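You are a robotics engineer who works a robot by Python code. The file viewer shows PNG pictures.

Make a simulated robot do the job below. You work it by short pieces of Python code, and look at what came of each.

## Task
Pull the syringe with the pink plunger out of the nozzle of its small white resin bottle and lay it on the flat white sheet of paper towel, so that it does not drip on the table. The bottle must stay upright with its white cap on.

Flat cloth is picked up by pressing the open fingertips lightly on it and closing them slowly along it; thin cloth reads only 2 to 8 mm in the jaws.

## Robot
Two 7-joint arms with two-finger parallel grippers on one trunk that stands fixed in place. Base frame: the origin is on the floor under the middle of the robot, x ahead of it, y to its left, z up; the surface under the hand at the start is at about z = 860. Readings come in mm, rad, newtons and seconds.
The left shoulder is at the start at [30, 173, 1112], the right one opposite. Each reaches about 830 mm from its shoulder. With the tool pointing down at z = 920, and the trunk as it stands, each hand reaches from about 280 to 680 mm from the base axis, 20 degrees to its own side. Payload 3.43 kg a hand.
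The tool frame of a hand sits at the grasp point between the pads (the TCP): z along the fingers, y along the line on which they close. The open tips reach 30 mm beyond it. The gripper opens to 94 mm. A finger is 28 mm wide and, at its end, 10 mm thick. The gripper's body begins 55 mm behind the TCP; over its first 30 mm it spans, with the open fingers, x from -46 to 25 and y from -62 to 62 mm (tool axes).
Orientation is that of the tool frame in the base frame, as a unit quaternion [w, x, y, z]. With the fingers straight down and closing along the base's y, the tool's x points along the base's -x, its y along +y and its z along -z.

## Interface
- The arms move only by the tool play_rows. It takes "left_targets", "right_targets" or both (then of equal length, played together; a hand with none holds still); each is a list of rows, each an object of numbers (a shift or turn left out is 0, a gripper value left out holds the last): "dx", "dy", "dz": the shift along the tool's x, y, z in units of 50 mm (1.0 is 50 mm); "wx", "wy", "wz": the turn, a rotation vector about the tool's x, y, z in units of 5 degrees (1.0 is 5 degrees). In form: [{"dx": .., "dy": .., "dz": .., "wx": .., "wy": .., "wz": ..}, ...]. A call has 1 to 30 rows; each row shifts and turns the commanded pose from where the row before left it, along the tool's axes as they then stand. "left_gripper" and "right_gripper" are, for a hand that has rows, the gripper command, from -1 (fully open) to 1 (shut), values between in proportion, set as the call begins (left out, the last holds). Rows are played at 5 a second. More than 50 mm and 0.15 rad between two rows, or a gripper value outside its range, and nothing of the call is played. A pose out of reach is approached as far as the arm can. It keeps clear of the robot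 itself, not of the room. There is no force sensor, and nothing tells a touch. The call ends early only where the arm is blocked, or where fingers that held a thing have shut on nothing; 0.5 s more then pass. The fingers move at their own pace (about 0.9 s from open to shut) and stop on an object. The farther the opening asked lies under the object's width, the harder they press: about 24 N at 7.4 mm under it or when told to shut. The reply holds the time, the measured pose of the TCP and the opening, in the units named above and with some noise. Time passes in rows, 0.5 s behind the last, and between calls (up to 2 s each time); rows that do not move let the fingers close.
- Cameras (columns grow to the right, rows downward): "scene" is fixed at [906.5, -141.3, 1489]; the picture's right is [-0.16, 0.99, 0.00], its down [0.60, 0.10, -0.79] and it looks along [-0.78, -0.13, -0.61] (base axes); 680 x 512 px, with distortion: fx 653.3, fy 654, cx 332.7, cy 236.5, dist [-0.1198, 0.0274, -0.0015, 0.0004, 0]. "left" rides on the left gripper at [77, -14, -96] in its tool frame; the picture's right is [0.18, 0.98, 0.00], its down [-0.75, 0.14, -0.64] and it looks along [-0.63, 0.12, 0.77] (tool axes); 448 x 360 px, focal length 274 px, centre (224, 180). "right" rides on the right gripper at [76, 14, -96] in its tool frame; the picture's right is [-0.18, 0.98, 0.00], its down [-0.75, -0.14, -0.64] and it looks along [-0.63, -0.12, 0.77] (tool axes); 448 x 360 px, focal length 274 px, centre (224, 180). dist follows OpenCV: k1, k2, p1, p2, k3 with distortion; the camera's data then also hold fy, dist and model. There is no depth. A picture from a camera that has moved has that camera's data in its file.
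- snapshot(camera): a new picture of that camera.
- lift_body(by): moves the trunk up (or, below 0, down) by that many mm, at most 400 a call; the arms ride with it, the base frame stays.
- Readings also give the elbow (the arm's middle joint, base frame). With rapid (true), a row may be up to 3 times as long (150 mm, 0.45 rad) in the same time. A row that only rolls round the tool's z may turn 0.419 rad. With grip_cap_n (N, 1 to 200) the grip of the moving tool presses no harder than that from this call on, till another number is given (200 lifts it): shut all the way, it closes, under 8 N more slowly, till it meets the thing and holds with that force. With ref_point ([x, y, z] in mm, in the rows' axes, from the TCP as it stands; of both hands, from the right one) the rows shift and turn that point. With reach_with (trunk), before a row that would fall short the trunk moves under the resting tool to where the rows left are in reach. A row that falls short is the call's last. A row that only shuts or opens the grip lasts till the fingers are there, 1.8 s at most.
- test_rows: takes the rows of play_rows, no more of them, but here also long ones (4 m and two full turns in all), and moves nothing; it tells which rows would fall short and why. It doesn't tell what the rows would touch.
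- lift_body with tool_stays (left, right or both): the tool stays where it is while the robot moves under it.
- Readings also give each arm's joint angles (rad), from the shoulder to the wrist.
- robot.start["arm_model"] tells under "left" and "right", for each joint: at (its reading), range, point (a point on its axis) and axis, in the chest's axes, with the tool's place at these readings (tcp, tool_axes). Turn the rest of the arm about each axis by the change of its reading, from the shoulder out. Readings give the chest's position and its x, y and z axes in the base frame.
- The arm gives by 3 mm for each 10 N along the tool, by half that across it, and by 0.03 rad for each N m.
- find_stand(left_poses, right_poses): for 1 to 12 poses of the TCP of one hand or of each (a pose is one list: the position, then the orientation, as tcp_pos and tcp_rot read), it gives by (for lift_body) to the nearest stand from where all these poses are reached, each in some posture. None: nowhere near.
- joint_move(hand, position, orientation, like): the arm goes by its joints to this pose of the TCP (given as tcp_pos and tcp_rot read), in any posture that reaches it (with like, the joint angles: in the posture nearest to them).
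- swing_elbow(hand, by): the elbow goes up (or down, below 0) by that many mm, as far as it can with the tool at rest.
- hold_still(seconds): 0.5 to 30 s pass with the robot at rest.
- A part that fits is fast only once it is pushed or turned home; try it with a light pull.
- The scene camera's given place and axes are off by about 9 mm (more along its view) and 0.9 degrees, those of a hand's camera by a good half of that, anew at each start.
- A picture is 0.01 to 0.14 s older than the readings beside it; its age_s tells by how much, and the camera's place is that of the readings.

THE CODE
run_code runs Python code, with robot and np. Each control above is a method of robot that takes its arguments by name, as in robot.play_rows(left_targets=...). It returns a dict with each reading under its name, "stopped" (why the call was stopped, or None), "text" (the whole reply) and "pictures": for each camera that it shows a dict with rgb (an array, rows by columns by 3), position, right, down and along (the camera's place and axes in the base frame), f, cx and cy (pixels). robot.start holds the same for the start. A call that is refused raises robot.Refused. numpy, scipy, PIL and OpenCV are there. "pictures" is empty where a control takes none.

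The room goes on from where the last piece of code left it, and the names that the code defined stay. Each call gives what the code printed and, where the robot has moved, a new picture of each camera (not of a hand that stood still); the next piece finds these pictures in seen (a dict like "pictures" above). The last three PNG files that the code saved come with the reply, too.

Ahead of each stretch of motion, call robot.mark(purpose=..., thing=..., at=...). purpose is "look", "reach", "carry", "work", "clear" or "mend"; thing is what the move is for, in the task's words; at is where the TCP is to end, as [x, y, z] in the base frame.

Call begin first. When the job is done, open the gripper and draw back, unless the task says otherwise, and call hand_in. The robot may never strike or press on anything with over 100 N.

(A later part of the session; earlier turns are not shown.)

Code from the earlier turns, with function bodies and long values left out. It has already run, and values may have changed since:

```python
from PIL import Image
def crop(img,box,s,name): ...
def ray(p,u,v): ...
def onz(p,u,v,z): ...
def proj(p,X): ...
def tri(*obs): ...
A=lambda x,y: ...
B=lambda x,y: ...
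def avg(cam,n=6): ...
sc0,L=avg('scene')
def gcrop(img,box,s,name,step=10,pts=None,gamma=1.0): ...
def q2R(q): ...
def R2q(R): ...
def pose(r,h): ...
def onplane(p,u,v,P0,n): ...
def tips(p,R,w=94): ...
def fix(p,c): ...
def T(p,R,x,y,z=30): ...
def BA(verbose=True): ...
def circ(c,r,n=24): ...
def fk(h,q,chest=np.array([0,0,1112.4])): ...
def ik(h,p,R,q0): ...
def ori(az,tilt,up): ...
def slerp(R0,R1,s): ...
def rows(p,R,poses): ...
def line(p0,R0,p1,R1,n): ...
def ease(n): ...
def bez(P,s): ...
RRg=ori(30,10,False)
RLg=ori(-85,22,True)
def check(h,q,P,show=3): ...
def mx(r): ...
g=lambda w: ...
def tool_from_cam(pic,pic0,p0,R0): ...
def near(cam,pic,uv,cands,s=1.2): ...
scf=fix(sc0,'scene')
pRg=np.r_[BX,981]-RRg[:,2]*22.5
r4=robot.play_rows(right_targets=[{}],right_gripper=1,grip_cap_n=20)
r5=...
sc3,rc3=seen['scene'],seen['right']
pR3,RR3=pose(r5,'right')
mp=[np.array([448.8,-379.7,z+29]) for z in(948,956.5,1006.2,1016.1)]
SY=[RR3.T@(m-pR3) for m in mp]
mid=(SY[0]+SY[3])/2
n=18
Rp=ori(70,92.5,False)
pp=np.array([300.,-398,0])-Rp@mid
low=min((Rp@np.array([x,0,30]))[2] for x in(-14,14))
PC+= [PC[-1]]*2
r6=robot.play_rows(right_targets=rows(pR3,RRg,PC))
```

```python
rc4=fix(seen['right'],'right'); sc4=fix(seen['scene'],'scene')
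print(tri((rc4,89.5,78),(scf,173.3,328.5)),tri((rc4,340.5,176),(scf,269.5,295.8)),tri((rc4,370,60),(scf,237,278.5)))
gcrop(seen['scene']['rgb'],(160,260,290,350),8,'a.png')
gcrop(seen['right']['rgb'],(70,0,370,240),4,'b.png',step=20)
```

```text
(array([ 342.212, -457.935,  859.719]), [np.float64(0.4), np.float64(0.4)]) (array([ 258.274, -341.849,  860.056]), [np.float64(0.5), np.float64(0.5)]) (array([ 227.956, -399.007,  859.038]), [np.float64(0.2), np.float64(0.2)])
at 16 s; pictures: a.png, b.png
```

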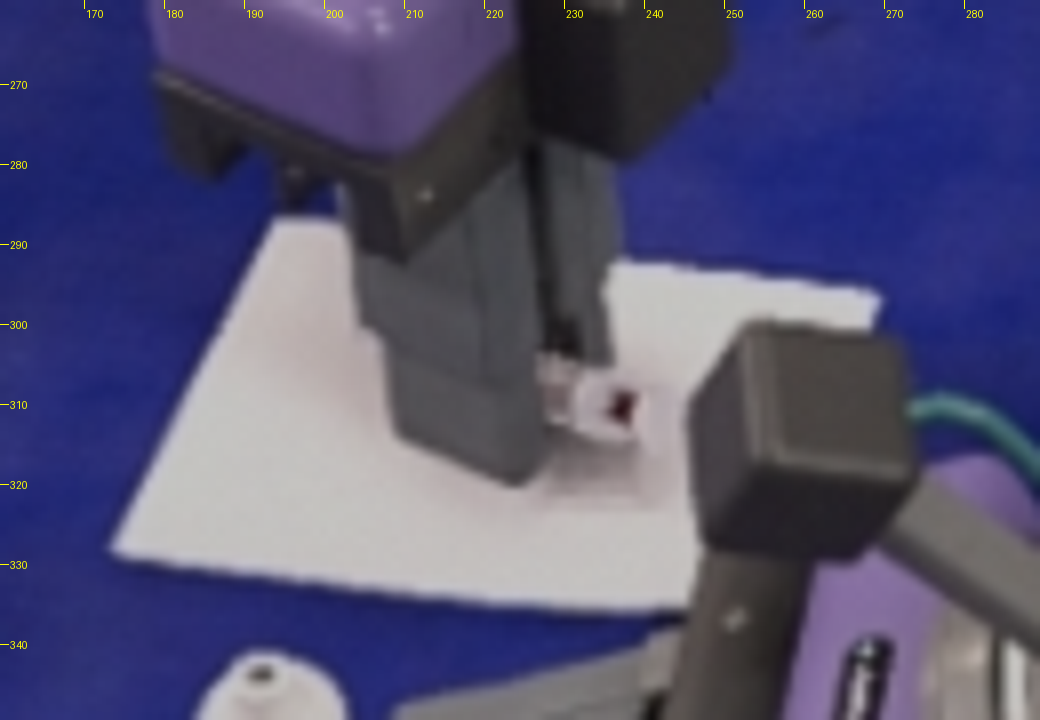

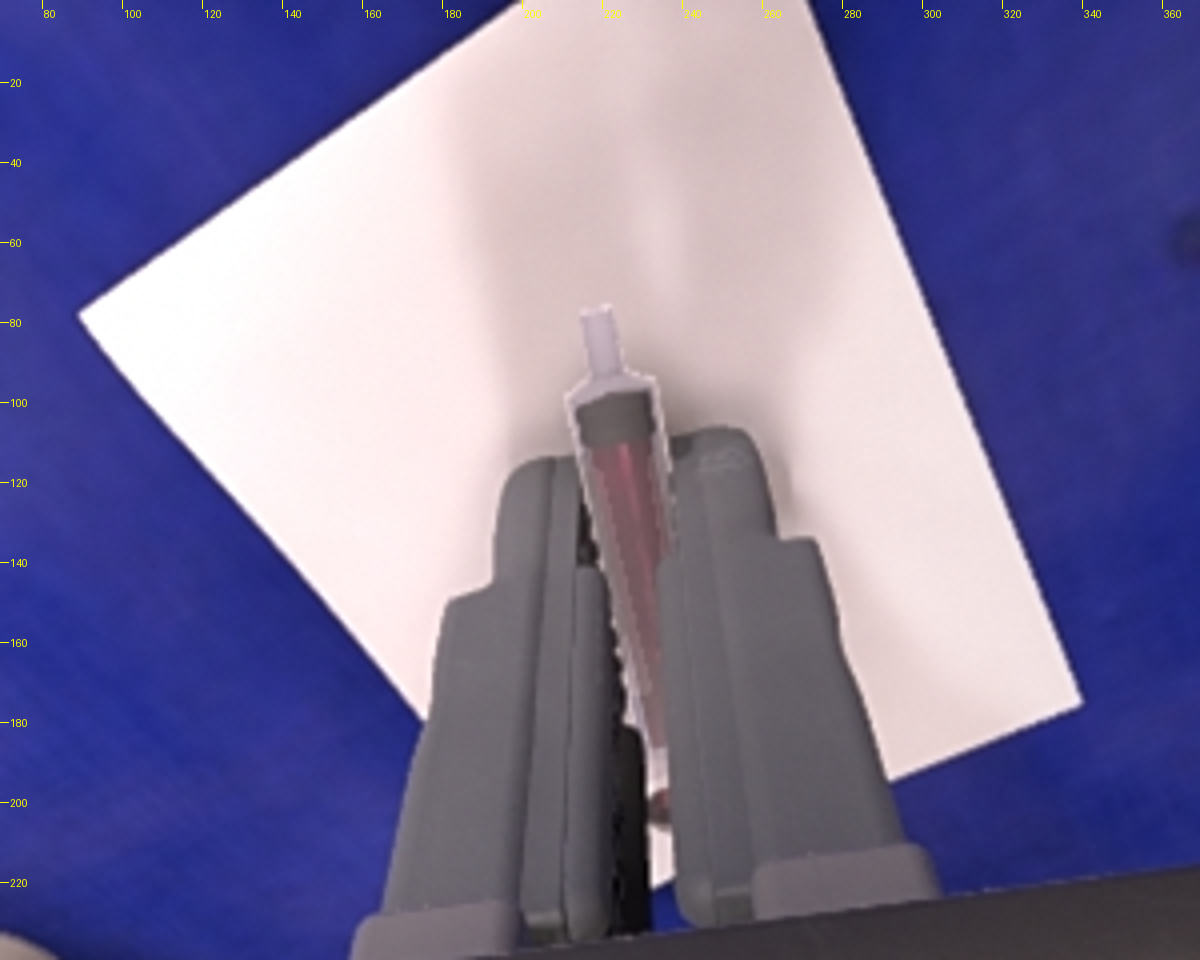

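```python
pR6,_=pose(r6,'right'); pL6,_=pose(r6,'left')
pRe=pR6+[0,0,110]; pLe=pL6-RLg[:,2]*110+[0,0,10]
robot.mark(purpose='clear',thing='syringe with the pink plunger and its resin bottle',at=pRe.round(1).tolist())
r7=robot.play_rows(right_targets=[{}],left_targets=[{}],right_gripper=g(32),left_gripper=g(70))
print(r7['stopped'],r7['right_width'],r7['left_width'])
if r7['right_width']>25 and r7['left_width']>60:
    n=9
    r8=robot.play_rows(right_targets=rows(pR6,Rp,[(pR6+(pRe-pR6)*s,Rp) for s in ease(n)]),
                       left_targets=rows(pL6,RLg,[(pL6+(pLe-pL6)*s,RLg) for s in ease(n)]))
    print(r8['text'])
```

```text
None 31.9 70.2
time: 23.8
left_tcp_pos: [439.9, -265.0, 955.0]
left_tcp_rot: [0.379, 0.61, -0.56, 0.412]
left_width: 70.2
left_joint angles: [0.093, 1.374, 0.805, 1.653, 0.85, 0.061, 0.834]
left_elbow: [351.5, 188.9, 1148.2]
right_tcp_pos: [300.2, -399.9, 1001.6]
right_tcp_rot: [-0.016, -0.575, 0.818, -0.011]
right_width: 32.6
right_joint angles: [0.094, 0.106, -0.497, 2.136, -0.414, 0.747, -1.525]
right_elbow: [93.0, -306.1, 1404.2]
left joints allow a turn about the tool's z of: [5.934, -2.618]
right joints allow a turn about the tool's z of: [5.934, -1.396]
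trunk travel left (down, up): [-229.0, 181.0]
chest position: [0.5, -0.2, 1112.7]
chest axes: [[1.0, 0.0, -0.0001], [0.0, 1.0, 0.0], [0.0001, 0.0, 1.0]]
at 24 s; pictures: scene, right, left
```

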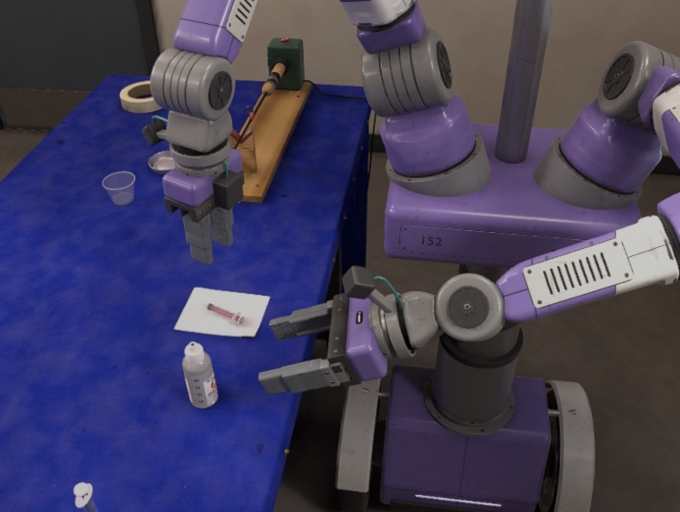

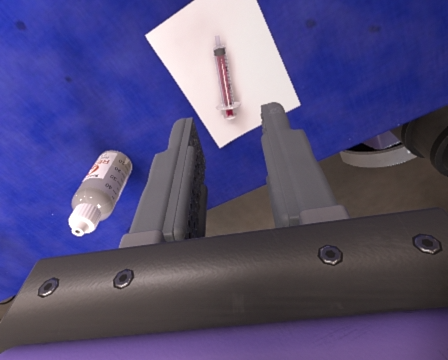

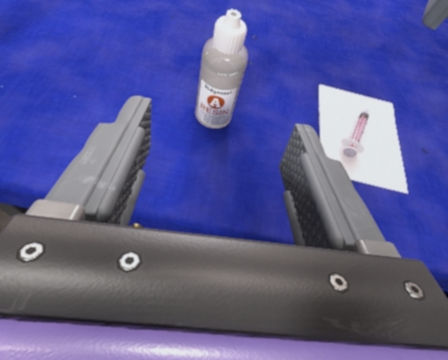

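```python
sc5,_=avg('scene',5)
gcrop(np.hstack([sc0['rgb'][260:440,140:300],sc5['rgb'][260:440,140:300]]),(0,0,320,180),4,'a.png',step=1000,gamma=.8)
Image.fromarray(np.clip(np.abs(sc5['rgb'].astype(int)-sc0['rgb'])*4,0,255).astype(np.uint8)).save('b.png')
```

```text
at 24 s; pictures: a.png, b.png
```

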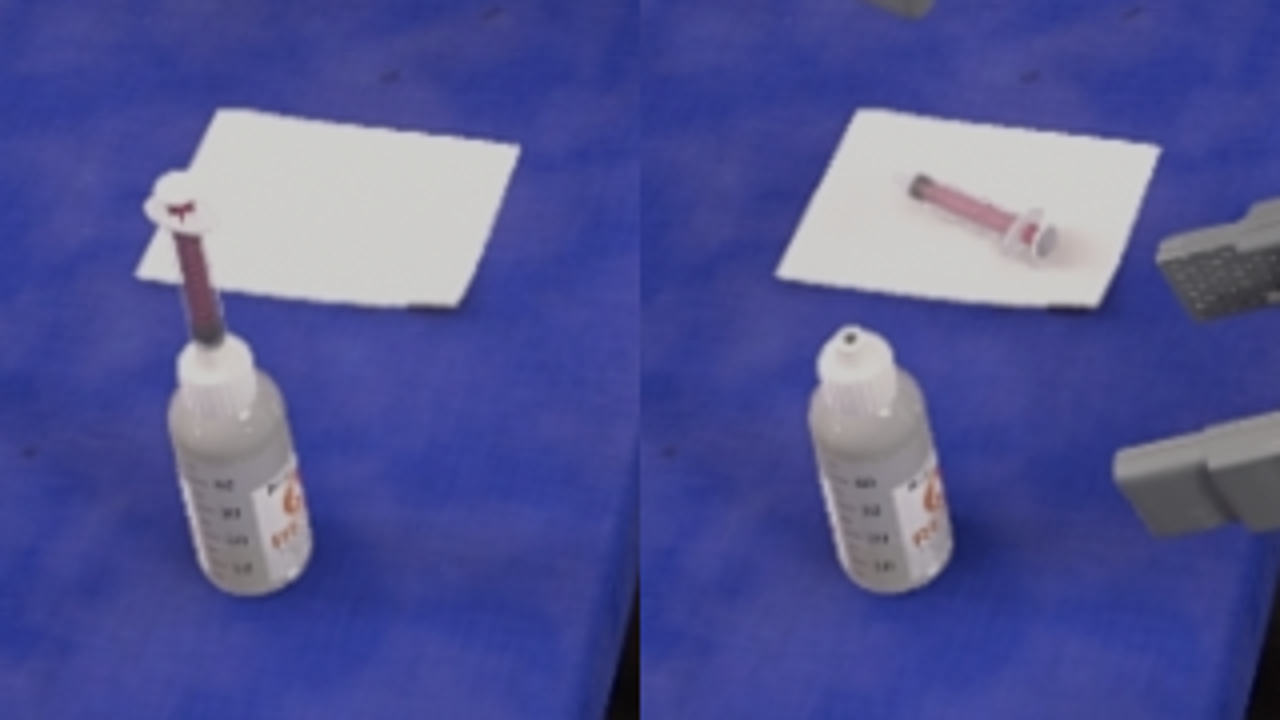

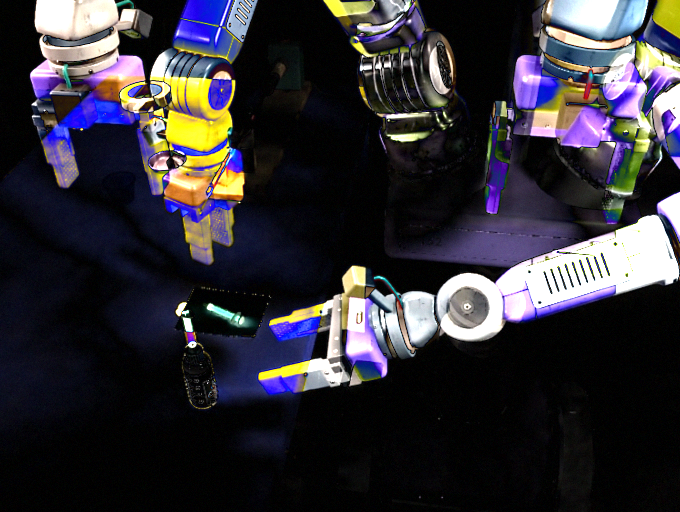

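Request:
hand_in()

```text
Handed in.
```

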